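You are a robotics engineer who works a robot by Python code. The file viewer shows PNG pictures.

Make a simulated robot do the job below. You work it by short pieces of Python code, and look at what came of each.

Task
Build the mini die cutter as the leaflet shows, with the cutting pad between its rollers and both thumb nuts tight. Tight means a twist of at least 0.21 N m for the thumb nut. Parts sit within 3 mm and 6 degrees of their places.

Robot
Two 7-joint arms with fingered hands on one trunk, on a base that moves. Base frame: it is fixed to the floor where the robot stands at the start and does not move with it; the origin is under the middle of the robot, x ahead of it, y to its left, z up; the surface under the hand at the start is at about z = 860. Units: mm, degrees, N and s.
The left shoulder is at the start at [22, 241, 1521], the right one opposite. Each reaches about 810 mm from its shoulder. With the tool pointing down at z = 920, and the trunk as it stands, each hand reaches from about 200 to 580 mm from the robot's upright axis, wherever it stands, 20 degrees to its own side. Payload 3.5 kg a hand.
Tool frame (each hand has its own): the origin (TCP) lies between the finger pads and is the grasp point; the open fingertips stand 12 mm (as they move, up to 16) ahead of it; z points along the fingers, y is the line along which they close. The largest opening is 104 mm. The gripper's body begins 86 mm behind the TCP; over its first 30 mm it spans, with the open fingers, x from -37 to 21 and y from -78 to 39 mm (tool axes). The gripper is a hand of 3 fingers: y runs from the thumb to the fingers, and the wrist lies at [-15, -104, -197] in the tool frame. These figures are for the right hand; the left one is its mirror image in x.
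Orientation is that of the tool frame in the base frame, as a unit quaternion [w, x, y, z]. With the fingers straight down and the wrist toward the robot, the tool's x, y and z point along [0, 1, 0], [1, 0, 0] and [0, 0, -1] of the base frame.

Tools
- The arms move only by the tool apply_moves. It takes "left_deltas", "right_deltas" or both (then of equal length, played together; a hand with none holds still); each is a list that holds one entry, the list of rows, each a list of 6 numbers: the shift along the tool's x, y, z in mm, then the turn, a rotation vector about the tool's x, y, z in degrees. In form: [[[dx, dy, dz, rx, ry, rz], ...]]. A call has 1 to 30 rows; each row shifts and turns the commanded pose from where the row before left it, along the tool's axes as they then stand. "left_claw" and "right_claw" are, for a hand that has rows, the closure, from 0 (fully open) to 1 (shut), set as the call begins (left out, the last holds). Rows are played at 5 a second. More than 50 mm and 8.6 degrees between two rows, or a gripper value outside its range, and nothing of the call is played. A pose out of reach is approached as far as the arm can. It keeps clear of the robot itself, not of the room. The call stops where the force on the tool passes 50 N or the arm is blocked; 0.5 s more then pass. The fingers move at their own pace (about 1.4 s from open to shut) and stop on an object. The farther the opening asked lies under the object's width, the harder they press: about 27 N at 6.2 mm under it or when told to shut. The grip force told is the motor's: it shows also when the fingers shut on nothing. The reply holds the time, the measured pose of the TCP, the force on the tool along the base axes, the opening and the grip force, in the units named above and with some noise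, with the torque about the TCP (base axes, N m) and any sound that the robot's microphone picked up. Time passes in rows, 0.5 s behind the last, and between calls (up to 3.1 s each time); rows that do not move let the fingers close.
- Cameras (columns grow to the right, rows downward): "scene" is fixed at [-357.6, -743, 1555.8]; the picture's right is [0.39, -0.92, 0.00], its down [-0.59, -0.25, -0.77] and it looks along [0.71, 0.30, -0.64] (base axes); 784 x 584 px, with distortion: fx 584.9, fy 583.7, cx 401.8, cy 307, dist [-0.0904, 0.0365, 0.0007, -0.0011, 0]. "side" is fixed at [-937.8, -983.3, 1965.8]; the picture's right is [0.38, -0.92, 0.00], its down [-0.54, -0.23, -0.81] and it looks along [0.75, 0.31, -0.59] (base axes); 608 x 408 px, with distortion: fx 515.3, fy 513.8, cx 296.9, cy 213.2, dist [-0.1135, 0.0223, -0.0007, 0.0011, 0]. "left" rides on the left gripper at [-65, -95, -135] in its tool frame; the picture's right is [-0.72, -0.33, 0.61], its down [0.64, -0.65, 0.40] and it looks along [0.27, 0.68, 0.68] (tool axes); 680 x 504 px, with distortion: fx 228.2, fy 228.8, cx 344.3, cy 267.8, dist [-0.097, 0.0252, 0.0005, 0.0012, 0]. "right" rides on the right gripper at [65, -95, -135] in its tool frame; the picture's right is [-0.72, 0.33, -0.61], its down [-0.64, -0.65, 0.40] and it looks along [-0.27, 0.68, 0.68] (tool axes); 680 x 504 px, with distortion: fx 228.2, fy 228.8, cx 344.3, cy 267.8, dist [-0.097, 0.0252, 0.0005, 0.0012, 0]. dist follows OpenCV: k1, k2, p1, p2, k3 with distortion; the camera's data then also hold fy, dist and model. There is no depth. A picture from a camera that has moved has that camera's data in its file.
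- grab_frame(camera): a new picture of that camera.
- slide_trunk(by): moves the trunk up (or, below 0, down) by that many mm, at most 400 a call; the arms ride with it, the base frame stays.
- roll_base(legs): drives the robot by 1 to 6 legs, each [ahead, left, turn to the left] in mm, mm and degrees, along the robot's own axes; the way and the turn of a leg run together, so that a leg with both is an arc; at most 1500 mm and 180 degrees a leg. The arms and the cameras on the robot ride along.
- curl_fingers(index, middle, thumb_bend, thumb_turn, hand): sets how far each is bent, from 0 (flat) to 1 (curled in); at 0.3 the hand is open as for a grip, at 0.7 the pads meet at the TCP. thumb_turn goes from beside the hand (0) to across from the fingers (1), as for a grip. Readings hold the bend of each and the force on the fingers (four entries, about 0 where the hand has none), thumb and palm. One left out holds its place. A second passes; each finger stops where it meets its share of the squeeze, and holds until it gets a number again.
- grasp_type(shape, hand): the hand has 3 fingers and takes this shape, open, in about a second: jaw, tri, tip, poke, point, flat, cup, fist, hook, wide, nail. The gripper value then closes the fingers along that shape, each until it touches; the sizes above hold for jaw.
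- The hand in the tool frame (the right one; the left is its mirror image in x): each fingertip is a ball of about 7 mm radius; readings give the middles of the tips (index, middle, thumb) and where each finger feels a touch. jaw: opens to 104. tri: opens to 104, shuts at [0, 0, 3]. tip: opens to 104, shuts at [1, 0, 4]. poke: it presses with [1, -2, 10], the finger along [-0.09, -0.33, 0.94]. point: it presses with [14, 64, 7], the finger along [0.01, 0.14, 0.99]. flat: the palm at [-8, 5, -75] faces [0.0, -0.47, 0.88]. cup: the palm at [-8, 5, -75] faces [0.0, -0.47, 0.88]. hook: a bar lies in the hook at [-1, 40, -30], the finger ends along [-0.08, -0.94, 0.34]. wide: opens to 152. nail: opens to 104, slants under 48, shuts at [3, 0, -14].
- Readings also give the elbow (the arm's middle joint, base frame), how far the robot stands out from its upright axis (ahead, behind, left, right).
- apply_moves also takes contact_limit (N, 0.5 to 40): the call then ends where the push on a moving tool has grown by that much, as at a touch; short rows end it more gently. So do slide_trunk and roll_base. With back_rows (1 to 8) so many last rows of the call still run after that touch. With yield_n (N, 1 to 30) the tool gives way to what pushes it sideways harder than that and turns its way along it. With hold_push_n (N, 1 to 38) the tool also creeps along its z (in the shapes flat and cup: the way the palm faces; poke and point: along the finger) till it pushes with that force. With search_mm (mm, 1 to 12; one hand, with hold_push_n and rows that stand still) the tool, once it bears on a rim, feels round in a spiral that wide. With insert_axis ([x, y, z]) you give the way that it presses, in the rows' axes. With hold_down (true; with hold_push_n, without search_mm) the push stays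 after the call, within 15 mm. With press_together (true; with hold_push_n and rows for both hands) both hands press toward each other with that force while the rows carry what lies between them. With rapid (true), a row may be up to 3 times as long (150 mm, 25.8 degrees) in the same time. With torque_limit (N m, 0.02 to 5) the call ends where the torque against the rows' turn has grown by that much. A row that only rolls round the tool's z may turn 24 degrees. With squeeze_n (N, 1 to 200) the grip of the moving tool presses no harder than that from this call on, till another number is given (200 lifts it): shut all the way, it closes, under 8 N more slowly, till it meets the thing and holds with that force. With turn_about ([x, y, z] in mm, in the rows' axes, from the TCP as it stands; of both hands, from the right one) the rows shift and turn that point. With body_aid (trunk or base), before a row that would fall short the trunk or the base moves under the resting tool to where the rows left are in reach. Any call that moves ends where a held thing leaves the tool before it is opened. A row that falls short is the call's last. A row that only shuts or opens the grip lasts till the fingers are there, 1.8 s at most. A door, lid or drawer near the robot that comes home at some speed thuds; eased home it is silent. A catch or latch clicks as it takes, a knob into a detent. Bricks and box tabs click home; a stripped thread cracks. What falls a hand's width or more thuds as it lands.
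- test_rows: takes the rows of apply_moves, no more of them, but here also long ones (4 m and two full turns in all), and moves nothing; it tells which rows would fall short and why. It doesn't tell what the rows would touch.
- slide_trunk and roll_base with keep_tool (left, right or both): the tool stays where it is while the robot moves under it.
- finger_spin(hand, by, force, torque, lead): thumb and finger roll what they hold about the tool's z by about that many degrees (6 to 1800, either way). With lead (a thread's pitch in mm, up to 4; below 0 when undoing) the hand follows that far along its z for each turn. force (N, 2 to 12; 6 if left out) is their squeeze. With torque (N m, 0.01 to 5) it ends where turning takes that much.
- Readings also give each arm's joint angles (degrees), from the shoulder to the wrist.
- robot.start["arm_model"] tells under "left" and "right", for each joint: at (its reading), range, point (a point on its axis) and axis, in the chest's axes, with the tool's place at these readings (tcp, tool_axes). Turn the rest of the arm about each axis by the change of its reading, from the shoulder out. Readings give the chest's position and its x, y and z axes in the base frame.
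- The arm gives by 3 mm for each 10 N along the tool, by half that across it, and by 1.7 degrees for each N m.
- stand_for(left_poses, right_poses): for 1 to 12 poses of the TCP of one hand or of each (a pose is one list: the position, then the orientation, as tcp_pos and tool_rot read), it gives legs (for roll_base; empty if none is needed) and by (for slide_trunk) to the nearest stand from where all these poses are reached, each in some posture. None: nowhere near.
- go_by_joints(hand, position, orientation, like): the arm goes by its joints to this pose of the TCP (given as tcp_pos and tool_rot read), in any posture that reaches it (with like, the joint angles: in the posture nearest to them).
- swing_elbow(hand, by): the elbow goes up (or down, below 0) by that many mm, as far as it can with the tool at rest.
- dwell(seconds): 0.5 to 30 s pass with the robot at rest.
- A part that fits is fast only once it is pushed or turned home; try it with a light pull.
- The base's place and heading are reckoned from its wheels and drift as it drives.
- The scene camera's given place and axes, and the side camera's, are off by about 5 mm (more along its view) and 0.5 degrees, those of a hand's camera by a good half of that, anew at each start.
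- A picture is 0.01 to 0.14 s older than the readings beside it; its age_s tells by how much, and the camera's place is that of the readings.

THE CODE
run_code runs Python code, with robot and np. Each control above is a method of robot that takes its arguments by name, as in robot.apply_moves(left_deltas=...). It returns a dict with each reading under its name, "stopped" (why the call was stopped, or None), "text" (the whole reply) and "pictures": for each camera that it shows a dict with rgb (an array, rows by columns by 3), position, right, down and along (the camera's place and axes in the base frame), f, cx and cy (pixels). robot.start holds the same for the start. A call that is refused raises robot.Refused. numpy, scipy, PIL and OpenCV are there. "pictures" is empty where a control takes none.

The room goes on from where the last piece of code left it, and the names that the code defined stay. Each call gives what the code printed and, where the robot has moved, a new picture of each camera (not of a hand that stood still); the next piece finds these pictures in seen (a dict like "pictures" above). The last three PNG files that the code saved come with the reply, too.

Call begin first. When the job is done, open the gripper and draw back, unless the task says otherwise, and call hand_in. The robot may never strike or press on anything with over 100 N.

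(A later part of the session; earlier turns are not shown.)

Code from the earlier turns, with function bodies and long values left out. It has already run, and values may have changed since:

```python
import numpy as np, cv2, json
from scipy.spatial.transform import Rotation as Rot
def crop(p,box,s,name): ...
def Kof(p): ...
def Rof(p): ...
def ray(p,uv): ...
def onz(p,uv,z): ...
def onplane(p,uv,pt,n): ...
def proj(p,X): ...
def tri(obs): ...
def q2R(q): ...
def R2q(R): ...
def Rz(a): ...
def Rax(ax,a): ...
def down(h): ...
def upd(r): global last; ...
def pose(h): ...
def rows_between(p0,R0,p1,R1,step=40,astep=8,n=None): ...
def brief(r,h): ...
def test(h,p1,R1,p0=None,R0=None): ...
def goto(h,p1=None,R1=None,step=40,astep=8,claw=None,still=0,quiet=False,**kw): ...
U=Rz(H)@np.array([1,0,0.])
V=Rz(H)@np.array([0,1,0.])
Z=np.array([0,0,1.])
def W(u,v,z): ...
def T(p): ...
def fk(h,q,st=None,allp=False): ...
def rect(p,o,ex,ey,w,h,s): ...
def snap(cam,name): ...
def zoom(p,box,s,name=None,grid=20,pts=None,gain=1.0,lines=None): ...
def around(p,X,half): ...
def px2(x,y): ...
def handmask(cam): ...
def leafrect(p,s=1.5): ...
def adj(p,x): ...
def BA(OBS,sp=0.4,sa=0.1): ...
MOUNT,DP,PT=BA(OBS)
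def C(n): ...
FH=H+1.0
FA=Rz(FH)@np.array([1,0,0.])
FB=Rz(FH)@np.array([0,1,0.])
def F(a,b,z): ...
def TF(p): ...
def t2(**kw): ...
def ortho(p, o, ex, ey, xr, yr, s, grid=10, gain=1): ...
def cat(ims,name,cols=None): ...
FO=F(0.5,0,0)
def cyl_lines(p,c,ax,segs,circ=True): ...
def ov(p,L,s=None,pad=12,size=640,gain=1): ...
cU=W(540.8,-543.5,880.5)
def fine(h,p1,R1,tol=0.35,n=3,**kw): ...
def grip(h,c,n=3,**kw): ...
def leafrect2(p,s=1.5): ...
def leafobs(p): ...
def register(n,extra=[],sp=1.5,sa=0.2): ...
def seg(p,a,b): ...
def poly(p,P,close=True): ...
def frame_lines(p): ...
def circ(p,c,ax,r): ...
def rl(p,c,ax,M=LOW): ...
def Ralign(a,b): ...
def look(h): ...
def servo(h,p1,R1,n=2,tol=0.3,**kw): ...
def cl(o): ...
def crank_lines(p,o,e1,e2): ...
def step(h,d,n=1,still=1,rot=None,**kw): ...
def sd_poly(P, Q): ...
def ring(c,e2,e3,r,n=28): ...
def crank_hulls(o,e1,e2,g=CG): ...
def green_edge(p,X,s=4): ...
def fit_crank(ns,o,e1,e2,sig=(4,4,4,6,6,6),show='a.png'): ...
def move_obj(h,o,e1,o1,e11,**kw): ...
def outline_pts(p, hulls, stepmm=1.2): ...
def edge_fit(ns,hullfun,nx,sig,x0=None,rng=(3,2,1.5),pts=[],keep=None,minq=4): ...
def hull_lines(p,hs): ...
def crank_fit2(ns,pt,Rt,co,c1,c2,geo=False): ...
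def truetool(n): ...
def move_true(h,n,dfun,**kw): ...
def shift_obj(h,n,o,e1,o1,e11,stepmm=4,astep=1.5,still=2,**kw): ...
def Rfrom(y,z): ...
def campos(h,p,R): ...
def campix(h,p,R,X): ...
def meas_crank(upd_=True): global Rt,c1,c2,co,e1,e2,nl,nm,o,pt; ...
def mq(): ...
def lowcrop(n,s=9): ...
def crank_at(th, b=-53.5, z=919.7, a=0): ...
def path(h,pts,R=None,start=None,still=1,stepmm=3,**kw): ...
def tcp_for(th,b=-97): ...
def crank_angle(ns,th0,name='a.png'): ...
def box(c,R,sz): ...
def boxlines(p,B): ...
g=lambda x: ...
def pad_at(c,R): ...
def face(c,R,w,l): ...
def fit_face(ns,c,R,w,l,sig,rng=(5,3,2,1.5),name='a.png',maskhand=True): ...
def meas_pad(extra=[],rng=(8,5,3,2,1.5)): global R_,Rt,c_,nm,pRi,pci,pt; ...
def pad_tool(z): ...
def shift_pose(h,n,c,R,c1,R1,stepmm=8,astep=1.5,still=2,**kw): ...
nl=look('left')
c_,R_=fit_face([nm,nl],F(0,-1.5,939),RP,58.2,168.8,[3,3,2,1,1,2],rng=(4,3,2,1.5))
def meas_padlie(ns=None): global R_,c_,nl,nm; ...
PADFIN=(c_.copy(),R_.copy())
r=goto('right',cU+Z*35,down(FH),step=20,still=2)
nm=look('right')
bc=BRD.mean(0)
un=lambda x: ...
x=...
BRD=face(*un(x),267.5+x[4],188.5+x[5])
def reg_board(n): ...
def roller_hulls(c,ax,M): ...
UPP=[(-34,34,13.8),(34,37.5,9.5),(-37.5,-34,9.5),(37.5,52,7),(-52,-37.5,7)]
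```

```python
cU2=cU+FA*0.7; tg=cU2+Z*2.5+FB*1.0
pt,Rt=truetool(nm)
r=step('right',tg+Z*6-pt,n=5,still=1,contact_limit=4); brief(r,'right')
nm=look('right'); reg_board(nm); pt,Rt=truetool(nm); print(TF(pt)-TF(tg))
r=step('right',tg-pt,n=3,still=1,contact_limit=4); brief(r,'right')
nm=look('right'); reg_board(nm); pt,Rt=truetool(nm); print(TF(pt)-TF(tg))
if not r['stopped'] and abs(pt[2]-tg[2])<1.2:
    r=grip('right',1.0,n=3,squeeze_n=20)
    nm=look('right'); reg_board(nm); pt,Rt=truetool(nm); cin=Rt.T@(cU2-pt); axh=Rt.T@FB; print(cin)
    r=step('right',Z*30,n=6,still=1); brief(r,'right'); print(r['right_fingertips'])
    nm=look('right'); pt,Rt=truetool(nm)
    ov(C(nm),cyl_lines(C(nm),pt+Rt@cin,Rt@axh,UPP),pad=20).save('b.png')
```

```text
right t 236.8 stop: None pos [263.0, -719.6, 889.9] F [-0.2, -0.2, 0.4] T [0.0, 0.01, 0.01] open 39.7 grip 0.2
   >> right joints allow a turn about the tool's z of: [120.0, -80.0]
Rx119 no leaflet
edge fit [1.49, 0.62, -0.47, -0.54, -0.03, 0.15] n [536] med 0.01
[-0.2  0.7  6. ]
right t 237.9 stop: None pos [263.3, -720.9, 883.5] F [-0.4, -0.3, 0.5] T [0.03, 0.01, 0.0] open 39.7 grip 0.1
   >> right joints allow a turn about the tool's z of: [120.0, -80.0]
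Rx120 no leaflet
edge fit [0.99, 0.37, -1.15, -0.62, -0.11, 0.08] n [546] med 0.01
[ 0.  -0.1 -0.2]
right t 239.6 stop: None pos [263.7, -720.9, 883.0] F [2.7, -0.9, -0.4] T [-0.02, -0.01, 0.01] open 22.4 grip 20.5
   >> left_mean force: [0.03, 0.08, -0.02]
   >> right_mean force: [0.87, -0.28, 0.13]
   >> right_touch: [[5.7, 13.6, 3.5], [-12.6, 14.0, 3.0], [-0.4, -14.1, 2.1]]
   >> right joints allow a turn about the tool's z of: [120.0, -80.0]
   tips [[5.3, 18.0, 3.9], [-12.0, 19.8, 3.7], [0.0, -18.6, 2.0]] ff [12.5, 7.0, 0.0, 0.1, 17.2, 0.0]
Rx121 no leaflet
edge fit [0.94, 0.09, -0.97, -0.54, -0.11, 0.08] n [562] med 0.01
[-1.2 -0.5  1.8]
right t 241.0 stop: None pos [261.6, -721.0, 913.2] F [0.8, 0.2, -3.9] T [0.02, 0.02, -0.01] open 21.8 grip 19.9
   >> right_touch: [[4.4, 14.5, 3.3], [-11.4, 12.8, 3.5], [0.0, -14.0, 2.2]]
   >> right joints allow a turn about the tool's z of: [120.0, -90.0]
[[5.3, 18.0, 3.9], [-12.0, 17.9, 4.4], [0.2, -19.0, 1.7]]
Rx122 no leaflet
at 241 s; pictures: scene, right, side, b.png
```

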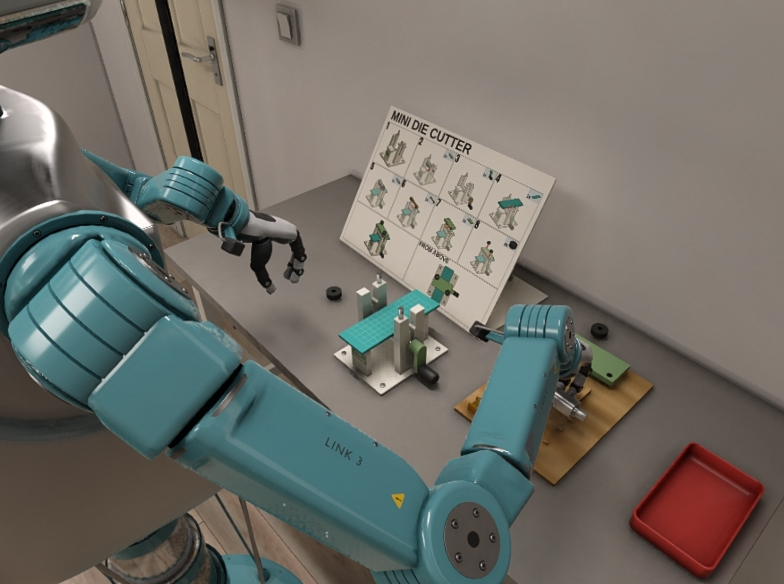

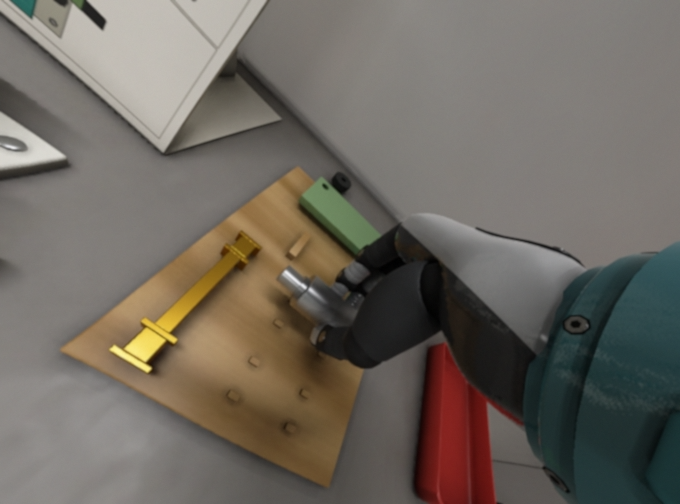

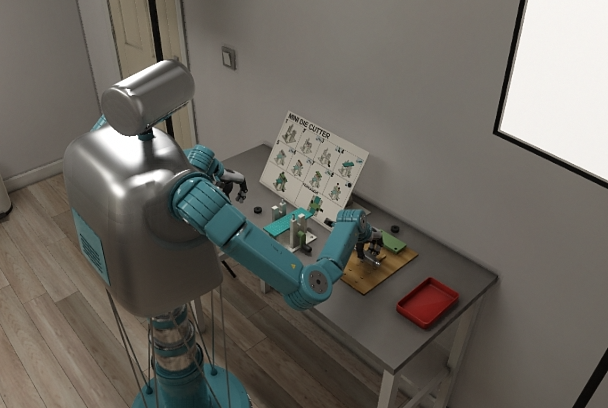

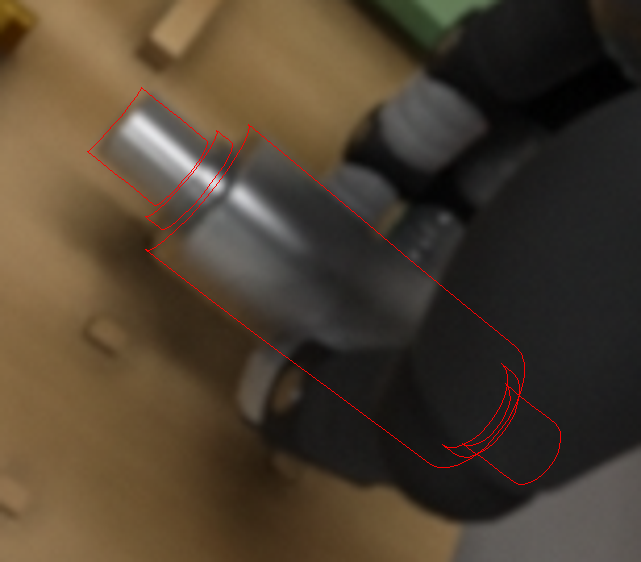

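```python
p,R=pose('right')
r=goto('right',np.r_[p[:2],1035],R,step=30)
r=goto('right',F(0,1,1035),down(FH),step=30)
r=goto('right',F(0.5,1.2,1005),down(FH),step=10,still=2,contact_limit=5); print(r['right_fingertips'])
def meas_roller(extra_keep=None,rng=(3,2,1.5)):
    global nm,nl,pt,Rt,cin,axh,rc,rax
    nm=look('right'); nl=look('left'); pt,Rt=truetool(nm)
    c0=pt+Rt@cin; a0=Rt@axh
    def un(x):
        a=a0+FA*np.radians(x[3])+Z*np.radians(x[4]); return c0+FA*x[0]+FB*x[1]+Z*x[2],a/np.linalg.norm(a)
    def keep(ip,X,q):
        s=(X-c0)@a0
        return (s>12) if ip==0 else ((s>12)|(s<-40))
    x=edge_fit([nm,nl],lambda x:roller_hulls(*un(x),UPP),5,[1.5,1.5,1.5,1.5,1.5],rng=rng,keep=keep)
    rc,rax=un(x); cin=Rt.T@(rc-pt); axh=Rt.T@rax; print('roller',TF(rc),np.round(TF(FO+rax),3).tolist(),'inhand',cin)
    cat([ov(C(n),rl(C(n),rc,rax,UPP),gain=1.3,pad=15) for n in (nm,nl)],'a.png')
meas_roller()
```

```text
right t 242.4 stop: None pos [261.5, -720.6, 1035.8] F [0.2, -0.1, -3.5] T [0.0, 0.0, 0.01] open 21.9 grip 19.8
   >> right_touch: [[4.8, 13.7, 2.9], [-11.7, 12.2, 2.7], [0.2, -13.9, 1.8]]
   >> right joints allow a turn about the tool's z of: [60.0, -110.0]
   err [-0.1  0.4  0.8] ang [ 0.   0.2 -0. ]
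right t 244.9 stop: None pos [297.1, -440.0, 1033.9] F [0.6, -0.1, -3.1] T [-0.02, 0.02, -0.01] open 21.9 grip 19.8
   >> right_touch: [[5.2, 13.9, 3.5], [-12.6, 14.2, 3.2], [-0.2, -14.1, 1.8]]
   >> right joints allow a turn about the tool's z of: [100.0, -220.0]
   err [ 0.6 -0.6 -1.1] ang [ 0.1 -0.4  0.3]
right t 246.7 stop: None pos [297.7, -438.3, 1005.0] F [-0.8, -0.1, -3.9] T [0.04, 0.0, -0.04] open 21.9 grip 20.2
   >> left_mean force: [-0.2, 0.06, 0.16]
   >> right_mean force: [0.37, -0.09, -3.81]
   >> right_touch: [[5.0, 14.6, 3.8], [-11.8, 13.2, 2.7], [-0.1, -13.7, 1.9]]
   >> right joints allow a turn about the tool's z of: [20.0, -220.0]
   err [0.7 1.1 0. ] ang [-0.1  0.1 -0.1]
[[5.3, 18.0, 3.9], [-12.0, 17.9, 4.4], [0.0, -19.0, 1.6]]
Rx123 38 rms 0.11 shift(frame axes) [1.77, -1.11, 0.37] rot [0.04, -0.01, 0.02]
Lx124 47 rms 0.06 shift(frame axes) [-0.18, -0.09, 0.29] rot [0.02, 0.09, -0.12]
edge fit [-0.77, -1.5, 0.19, -1.29, 3.0] n [77, 99] med 0.31
roller [  -0.4   -2.  1003.7] [-0.023, 0.999, 0.045] inhand [-2.7 -1.3  1.6]
at 247 s; pictures: scene, right, side, a.png
```

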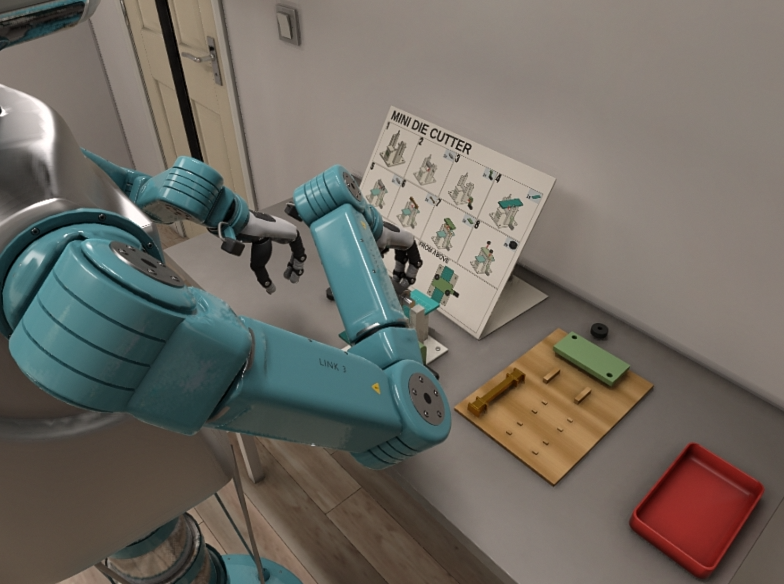

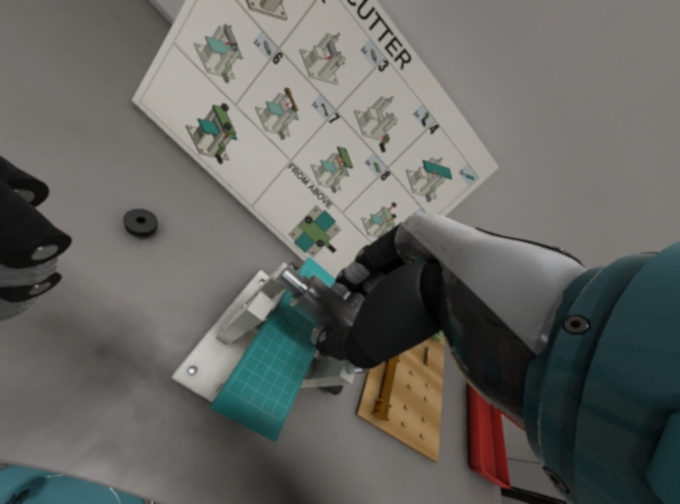

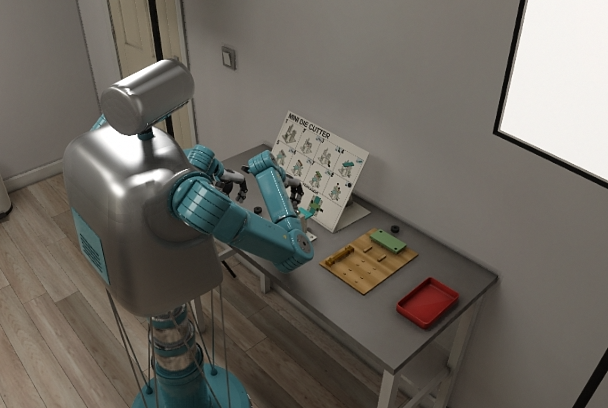

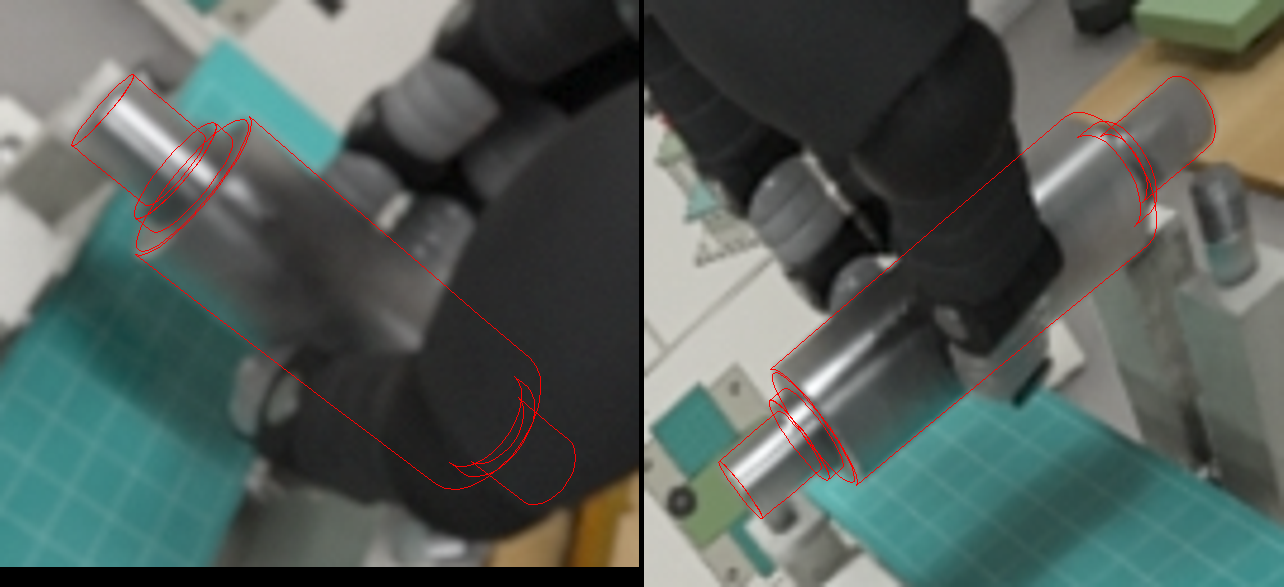

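```python
r=shift_obj('right',nm,rc,rax,F(0.2,0,992),FB+0.25*(rax-FB),stepmm=3,astep=.7,contact_limit=4)
meas_roller()
r=shift_obj('right',nm,rc,rax,F(0.2,0,972),FB+0.5*(rax-FB),stepmm=2,astep=.7,contact_limit=4)
nm=look('right'); pt,Rt=truetool(nm); print(TF(pt+Rt@cin)); nl=look('left')
cat([ov(C(n),rl(C(n),pt+Rt@cin,Rt@axh,UPP),gain=1.3,pad=15) for n in (nm,nl)],'b.png')
```

```text
right t 248.1 stop: None pos [298.2, -435.6, 993.2] F [-0.4, 1.2, -4.1] T [0.03, 0.03, 0.0] open 21.6 grip 19.9
   >> left_mean force: [0.05, 0.18, -0.26]
   >> right_mean force: [0.41, 0.06, -3.7]
   >> right_touch: [[4.9, 12.7, 2.6], [-12.4, 14.2, 4.0], [-1.0, -13.6, 2.8]]
   >> right joints allow a turn about the tool's z of: [20.0, -220.0]
Rx125 37 rms 0.11 shift(frame axes) [-0.01, -0.71, 0.5] rot [0.02, -0.11, 0.05]
Lx126 41 rms 0.1 shift(frame axes) [-0.02, -0.04, 0.03] rot [0.04, 0.07, -0.11]
edge fit [0.3, -0.49, -0.24, -2.28, 0.93] n [77, 89] med 0.33
roller [  0.7  -0.4 992. ] [-0.046, 0.998, 0.03] inhand [-3.2 -0.9  1.8]
right t 250.8 stop: None pos [298.3, -438.3, 974.8] F [1.0, -2.1, -1.3] T [0.06, -0.02, -0.03] open 20.6 grip 20.3
   >> left_mean force: [0.09, 0.16, -0.11]
   >> right_mean force: [1.08, -2.28, -2.36]
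   >> right_touch: [[6.7, 12.5, 3.3], [-10.9, 13.8, 2.3], [-0.3, -14.0, 2.0]]
   >> right joints allow a turn about the tool's z of: [30.0, -180.0]
Rx127 35 rms 0.11 shift(frame axes) [0.73, -0.54, 0.27] rot [0.01, -0.04, -0.09]
[  0.7  -0.6 973.1]
Lx128 28 rms 0.14 shift(frame axes) [-0.12, -0.07, 0.36] rot [0.01, 0.1, -0.11]
at 251 s; pictures: scene, right, side, a.png, b.png
```

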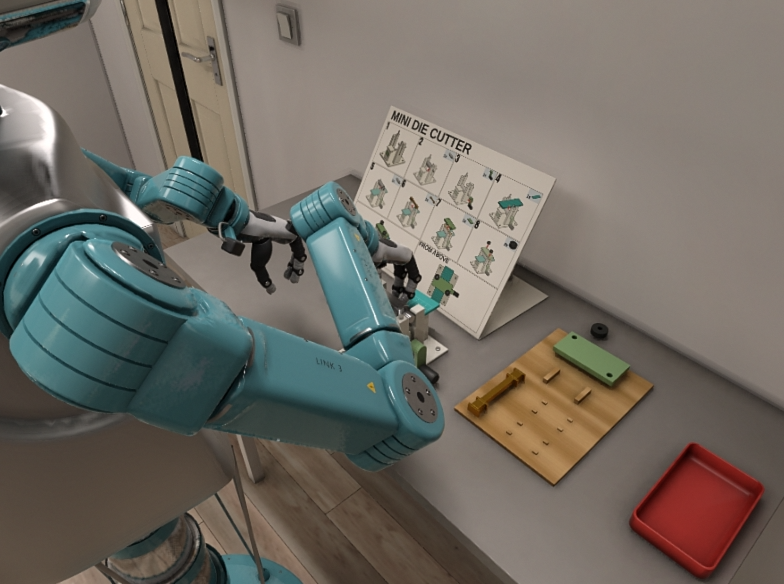

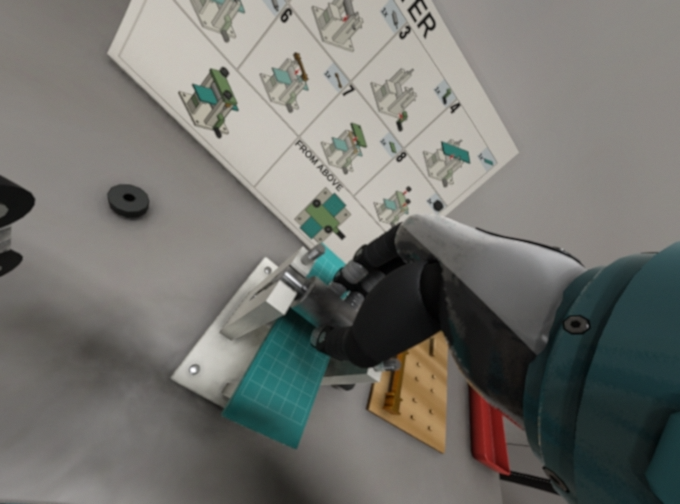

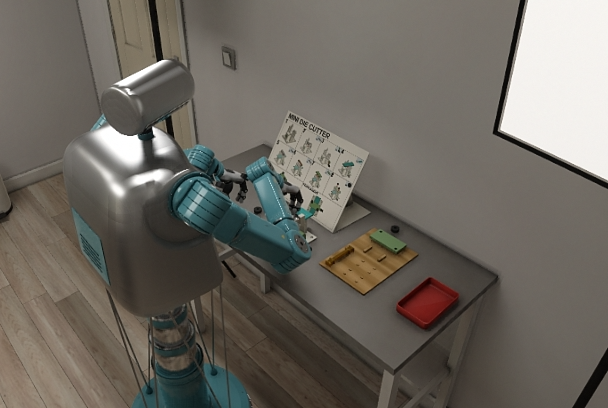

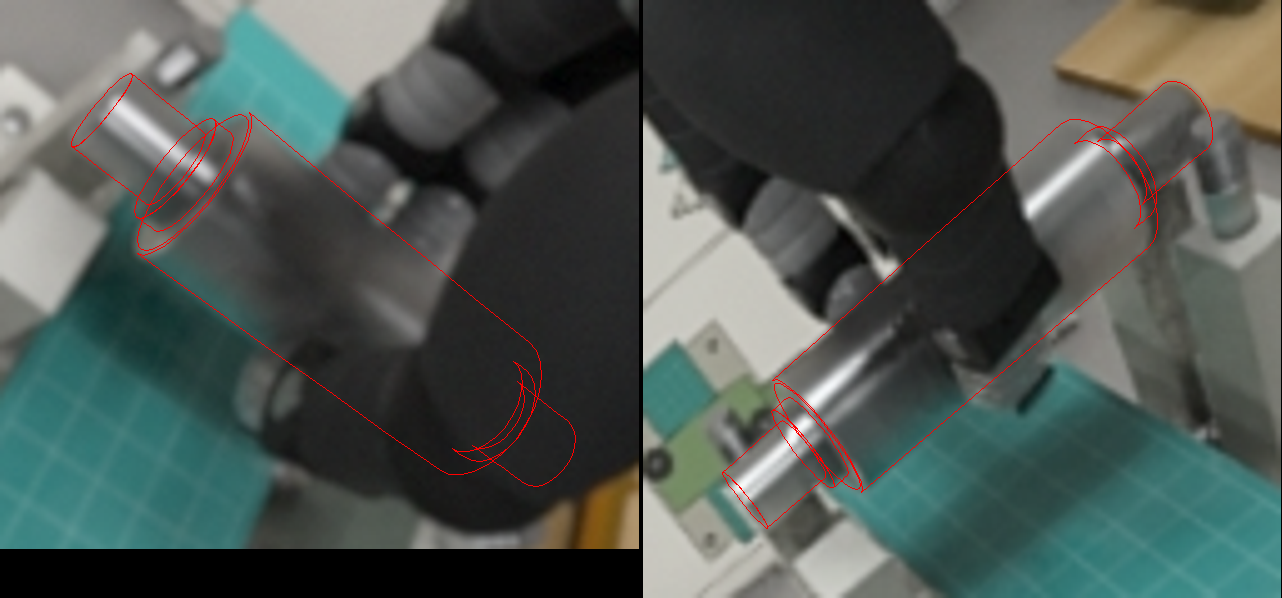

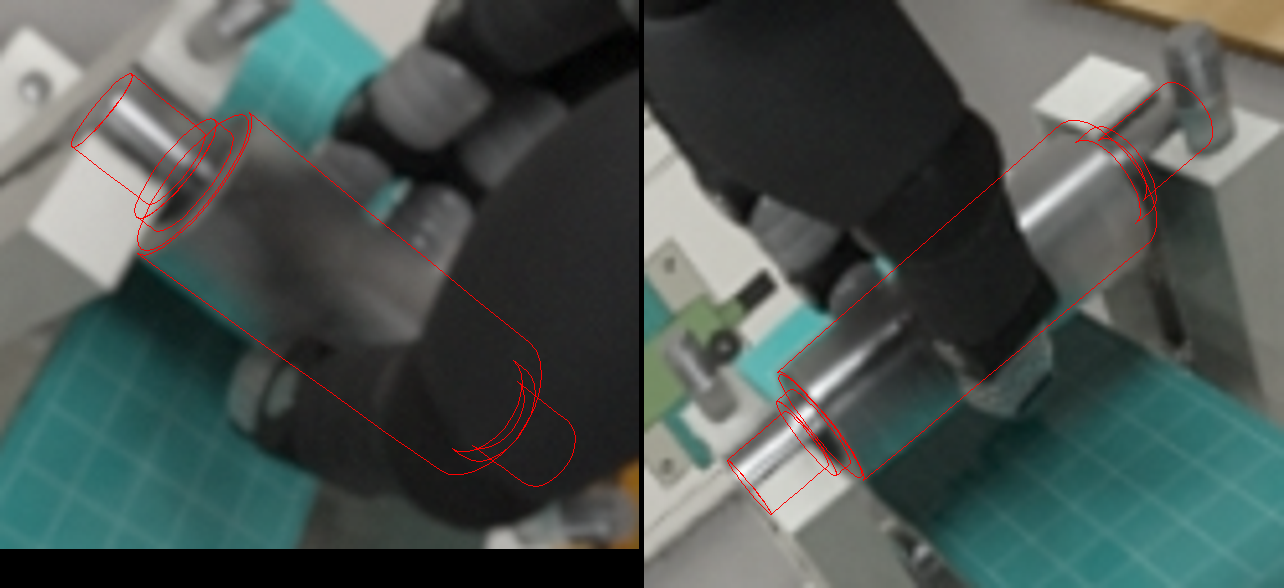

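```python
def fF(r,h='right'):
    f=np.array(r.get(h+'_mean force') or r[h+'_ft_force']); return np.array([f@FA,f@FB,f[2]])
for i in range(4):
    f=fF(r); d=-Z*4+FA*np.clip(0.3*f[0],-.6,.6)+FB*np.clip(0.3*f[1],-.6,.6)
    r=step('right',d,n=3,still=2,contact_limit=3.5); print(r['stopped'],fF(r),r['right_opening'],r.get('right_touch'),TF(r['right_tcp_pos']))
    if r['stopped'] or r['right_opening']<18: break
nm=look('right'); pt,Rt=truetool(nm); print(TF(pt+Rt@cin)); nl=look('left')
cat([ov(C(n),rl(C(n),pt+Rt@cin,Rt@axh,UPP),gain=1.3,pad=15) for n in (nm,nl)],'b.png')
```

```text
None [ 0.5 -1.8 -2.6] 20.6 [[7.8, 12.6, 3.1], [-11.7, 14.2, 3.0], [-0.6, -15.1, 2.0]] [  1.7   2.6 970.4]
None [ 0.6 -0.5 -3. ] 20.6 [[6.7, 12.9, 3.3], [-10.8, 13.9, 3.5], [1.7, -14.5, 1.5]] [  1.2   2.3 965.8]
None [-0.3  0.1 -2.9] 20.5 [[7.0, 12.4, 3.2], [-11.1, 13.3, 3.0], [0.9, -15.3, 2.1]] [  1.7   3.7 961.8]
None [-0.4  0.1 -2.8] 20.8 [[5.9, 12.0, 2.9], [-11.4, 12.6, 3.2], [1.0, -14.7, 1.4]] [  1.7   4.1 959.5]
Rx129 34 rms 0.1 shift(frame axes) [0.22, 0.07, 0.65] rot [0.08, -0.09, -0.03]
[  1.5  -1.  957.6]
Lx130 32 rms 0.13 shift(frame axes) [-0.07, -0.04, 0.2] rot [0.02, 0.09, -0.12]
at 256 s; pictures: scene, right, side, b.png
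```

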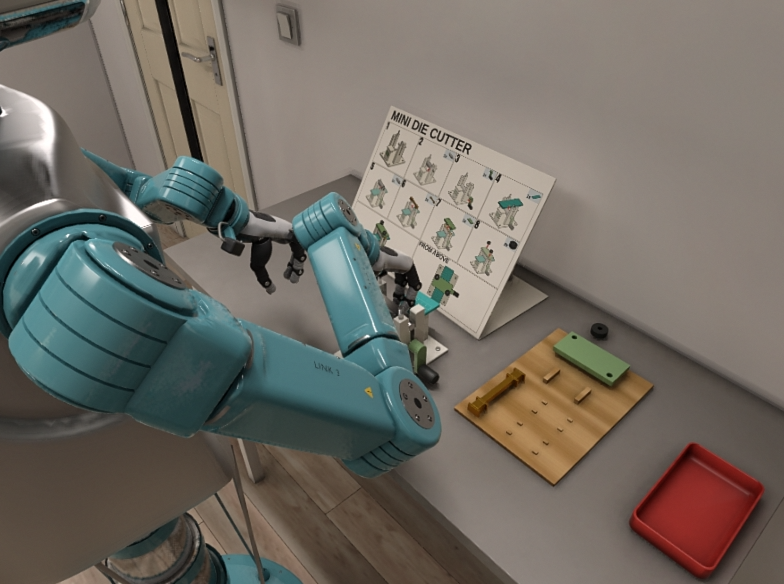

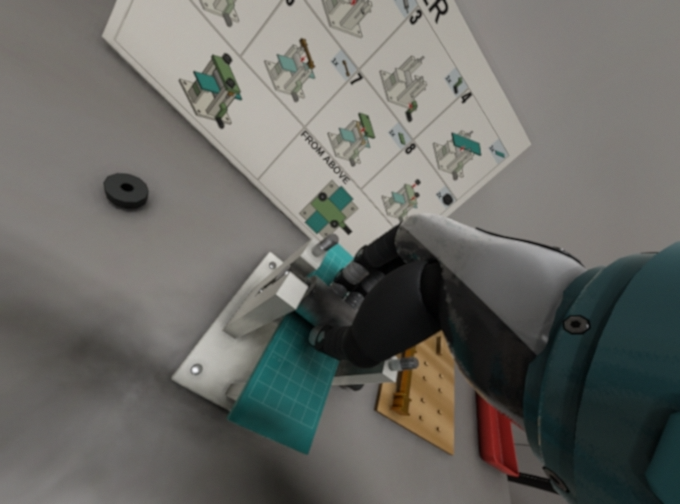

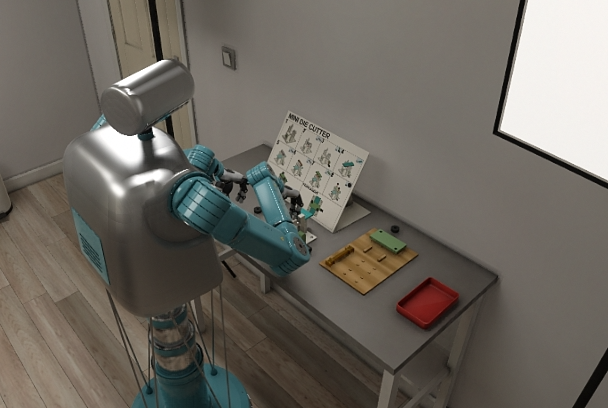

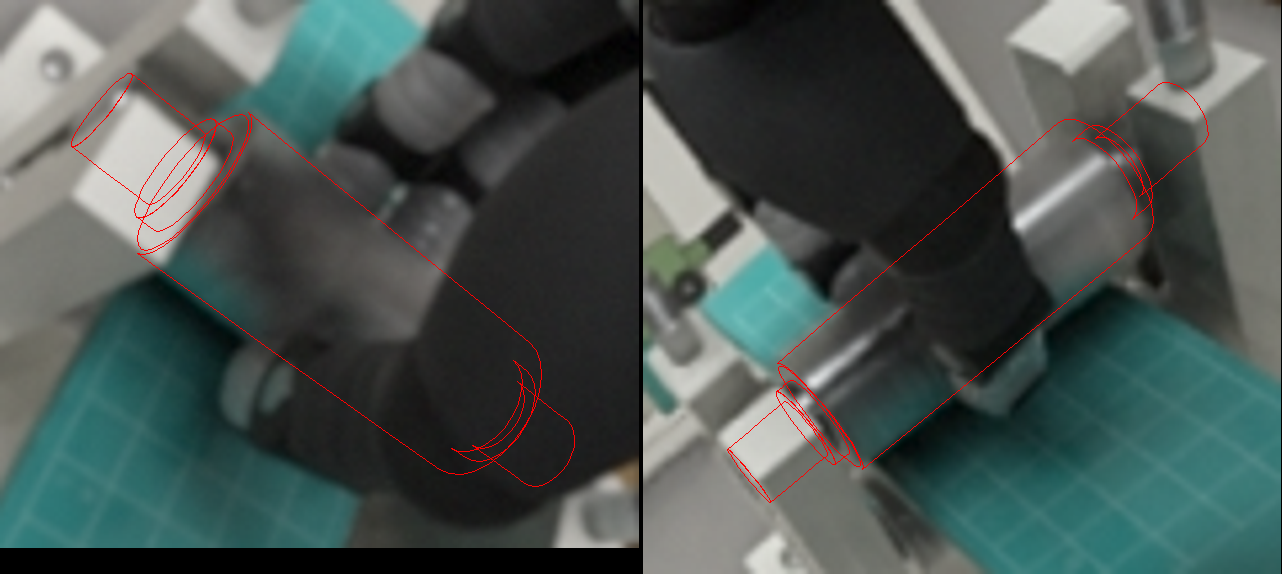

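```python
for i in range(6):
    r=step('right',-Z*1.2,n=2,still=2,contact_limit=3.5); f=fF(r); print(r['stopped'],f,r['right_opening'],r.get('right_touch'),TF(r['right_tcp_pos']))
    if r['stopped'] or r['right_opening']<18 or f[2]>-1.0: break
nm=look('right'); pt,Rt=truetool(nm); print(TF(pt+Rt@cin),TF(pt))
```

```text
None [-0.5  0.3 -2.5] 20.7 [[6.5, 12.0, 3.0], [-10.6, 12.4, 3.0], [0.6, -14.4, 2.6]] [  2.6   3.1 957.5]
None [ 0.6  0.2 -2.9] 20.7 [[5.5, 12.5, 3.4], [-11.0, 13.2, 3.1], [1.7, -15.1, 2.0]] [  2.6   3.  957.4]
None [ 0.4  0.5 -1.7] 20.8 [[5.8, 12.3, 2.9], [-11.4, 12.5, 2.4], [0.5, -14.9, 1.8]] [  1.4   2.5 955.7]
None [-0.1  0.4 -0.8] 21.2 [[5.9, 11.5, 3.8], [-11.1, 13.4, 3.4], [1.2, -14.8, 1.9]] [  1.4   2.5 955.5]
Rx131 34 rms 0.09 shift(frame axes) [-0.24, -0.98, 0.85] rot [-0.01, -0.06, 0.02]
[  1.7  -1.7 953.7] [  2.7   1.5 955.3]
at 260 s; pictures: scene, right, side
```

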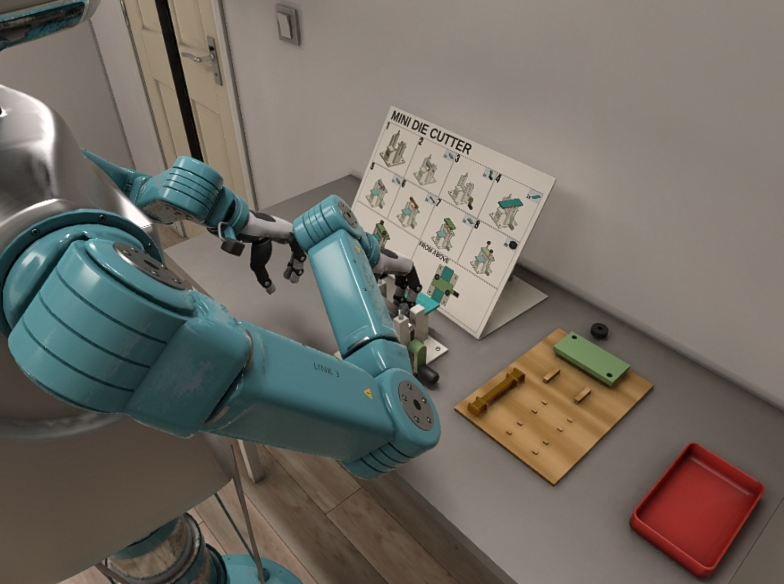

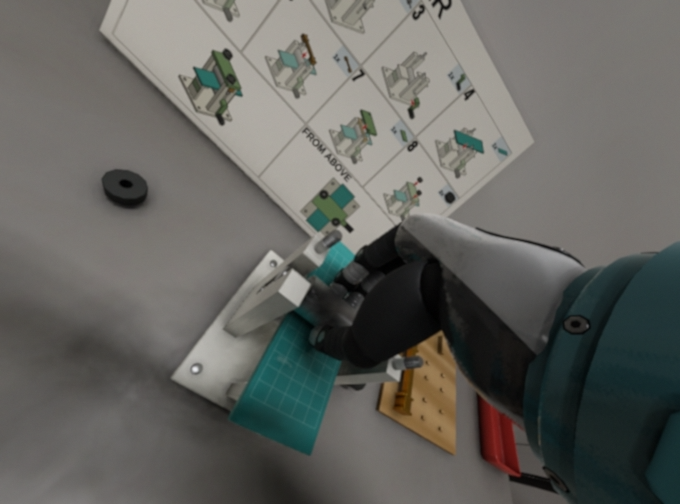

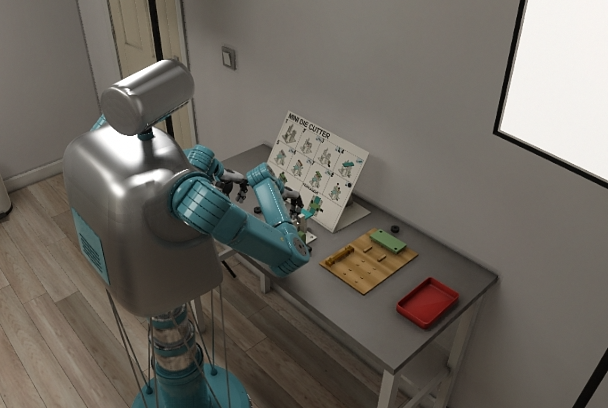

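```python
r=step('right',Z*0.3,n=1,still=2,right_claw=1.0,squeeze_n=4); brief(r,'right')
r=step('right',Z*1.5,n=2,still=2,right_claw=cl(38)); brief(r,'right')
r=step('right',Z*25,n=5,still=0,contact_limit=4); brief(r,'right')
r=goto('right',F(0,0,1035),down(FH),step=15)
r=goto('right',F(40,-62,1030),down(FH),step=20,still=2)
c_,R_=PADFIN; meas_padlie()
cat([ov(C(n),rl(C(n),F(0,0,953),FB,UPP),gain=1.3,pad=15) for n in (nm,nl)],'b.png')
```

```text
right t 260.7 stop: None pos [298.7, -438.8, 955.6] F [0.6, 0.2, 0.3] T [0.04, 0.01, 0.07] open 21.8 grip 3.9
   >> left_mean force: [0.22, 0.23, -0.07]
   >> right_mean force: [0.79, 0.05, -0.48]
   >> right_touch: [[6.0, 11.9, 2.8], [-11.4, 13.4, 3.4], [1.9, -15.0, 2.0]]
   >> right joints allow a turn about the tool's z of: [30.0, -170.0]
right t 262.7 stop: None pos [298.5, -438.2, 955.2] F [0.3, 0.6, 0.7] T [0.02, -0.01, 0.01] open 35.3 grip 0.1
   >> left_mean force: [-0.19, -0.13, 0.13]
   >> right_mean force: [-0.3, -0.25, 0.04]
   >> right joints allow a turn about the tool's z of: [30.0, -170.0]
right t 264.1 stop: None pos [298.1, -439.4, 980.2] F [-0.4, 0.1, -0.7] T [-0.03, 0.03, 0.0] open 35.3 grip 0.1
   >> right joints allow a turn about the tool's z of: [20.0, -190.0]
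right t 265.3 stop: None pos [295.5, -440.1, 1035.2] F [0.3, 0.0, 0.3] T [-0.01, 0.0, 0.01] open 35.3 grip 0.0
   >> right joints allow a turn about the tool's z of: [100.0, -220.0]
   err [-0.6  0.2  0.2] ang [-0.4 -0.1  0.3]
right t 266.7 stop: None pos [308.0, -513.0, 1030.7] F [-0.9, 0.3, -0.8] T [-0.04, -0.03, -0.03] open 35.3 grip 0.1
   >> left_mean force: [-0.04, 0.04, -0.01]
   >> right_mean force: [0.08, -0.16, 0.3]
   >> right joints allow a turn about the tool's z of: [30.0, -170.0]
   err [0.6 0.2 0.7] ang [ 0.4 -0.2 -0.2]
pad R/L/both [([1.53, 0.41], 0.62), ([1.15, 0.63], 0.99), ([1.39, 0.44], 0.78)] tool [  41.9  -62.2 1030. ]
at 267 s; pictures: scene, right, side, a.png, b.png
```

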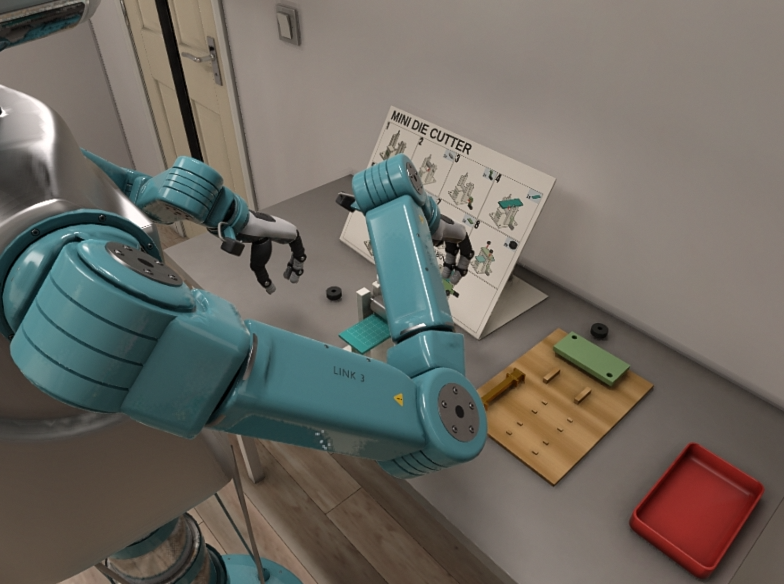

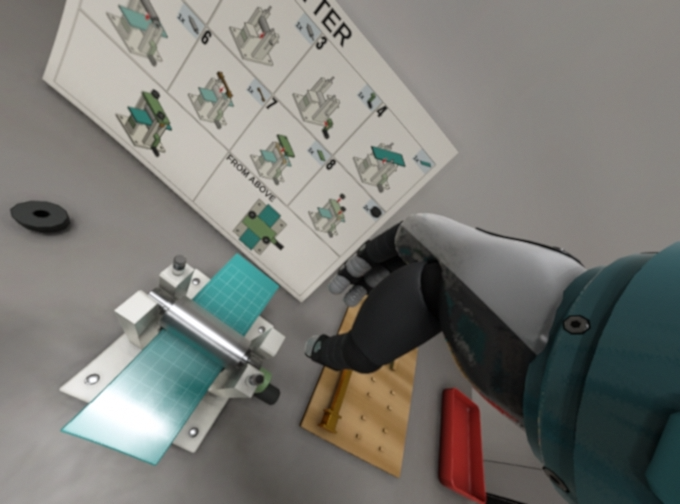

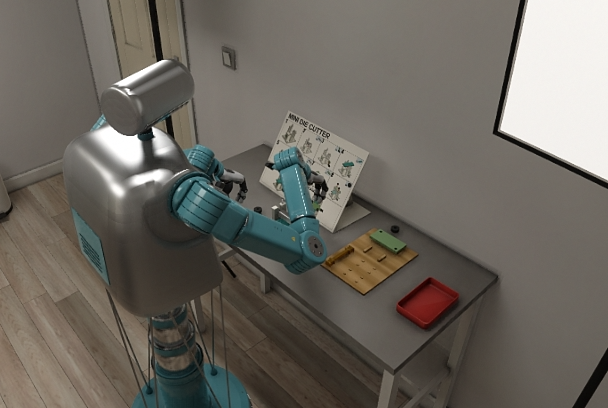

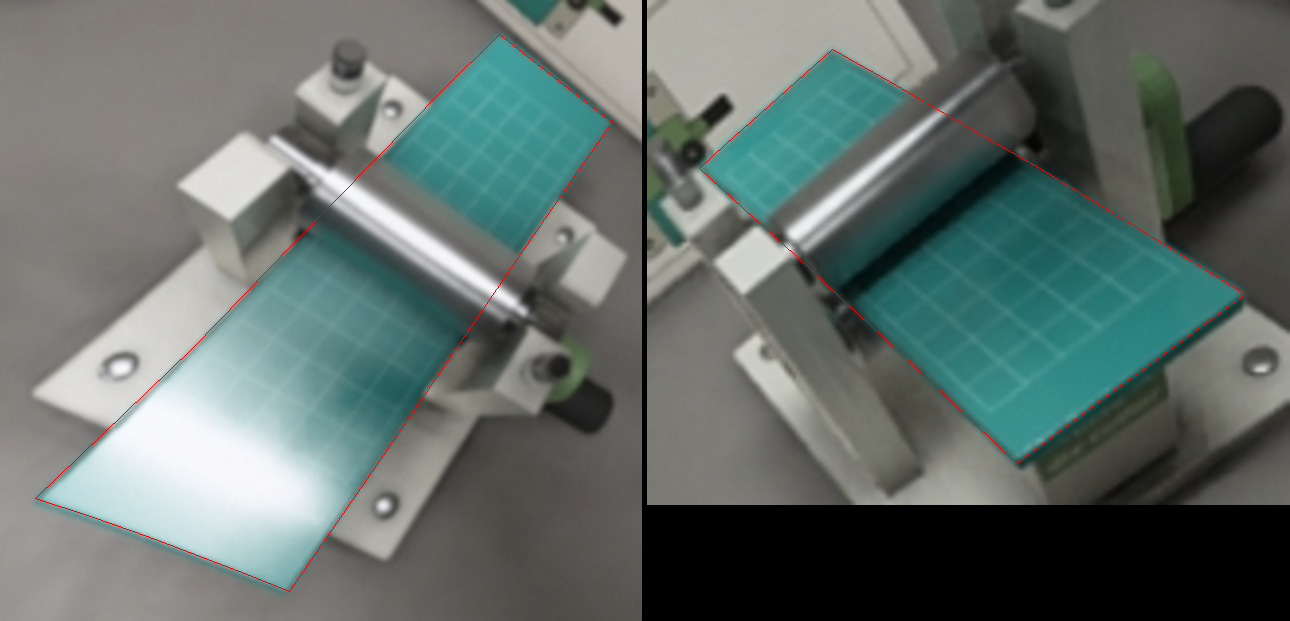

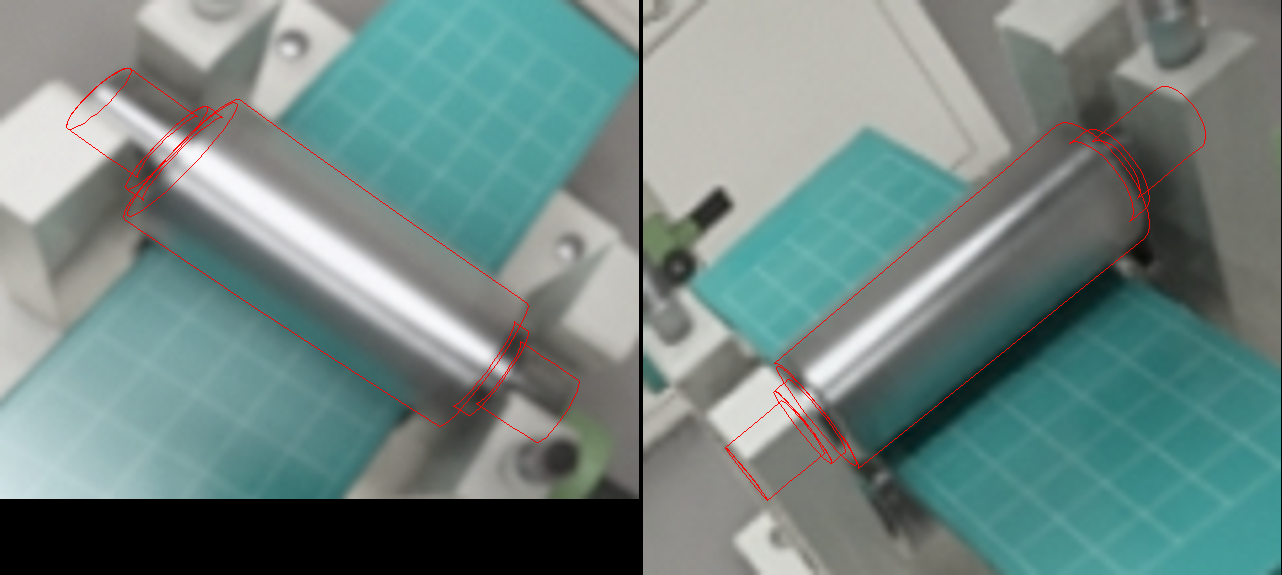

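```python
r=goto('right',W(560,-500,1020),down(FH),step=30)
r=goto('right',W(590,-520,935),down(FH),step=25,still=2)
nb=look('right'); reg_board(nb); print(TF(C(nb)['position']))
for n in ('Rx83','Rx118'): reg_board(n)
cat([ortho(C(n),W(0,0,884),-V,U,(430,490),(440,580),7) for n in (nb,'Rx83','Rx118')],'a.png')
```

```text
right t 268.4 stop: None pos [296.8, -690.5, 1020.5] F [-0.2, -0.8, -0.1] T [-0.02, 0.0, -0.01] open 35.3 grip 0.0
   >> right joints allow a turn about the tool's z of: [130.0, -100.0]
   err [ 0.6 -0.7  0.5] ang [-0.1  0.2 -0.1]
right t 269.7 stop: None pos [313.8, -720.4, 933.8] F [0.1, -0.2, 0.3] T [0.01, 0.0, 0.03] open 35.3 grip 0.1
   >> left_mean force: [-0.29, 0.36, 0.09]
   >> right_mean force: [0.82, -0.22, -0.11]
   >> right joints allow a turn about the tool's z of: [100.0, -70.0]
   err [-1.2  0.2 -1.2] ang [-0.3  0.2 -0.1]
Rx134 no leaflet
edge fit [-4.09, -4.03, 2.33, 1.0, -0.43, 0.17] n [426] med 0.03
[  40.  -180.5 1064.7]
edge fit [-0.15, -2.07, 1.2, 0.02, -0.01, 0.03] n [389] med 0.25
edge fit [0.83, 1.8, -0.64, -0.63, -0.09, 0.14] n [469] med 0.0
at 270 s; pictures: scene, right, side, a.png
```

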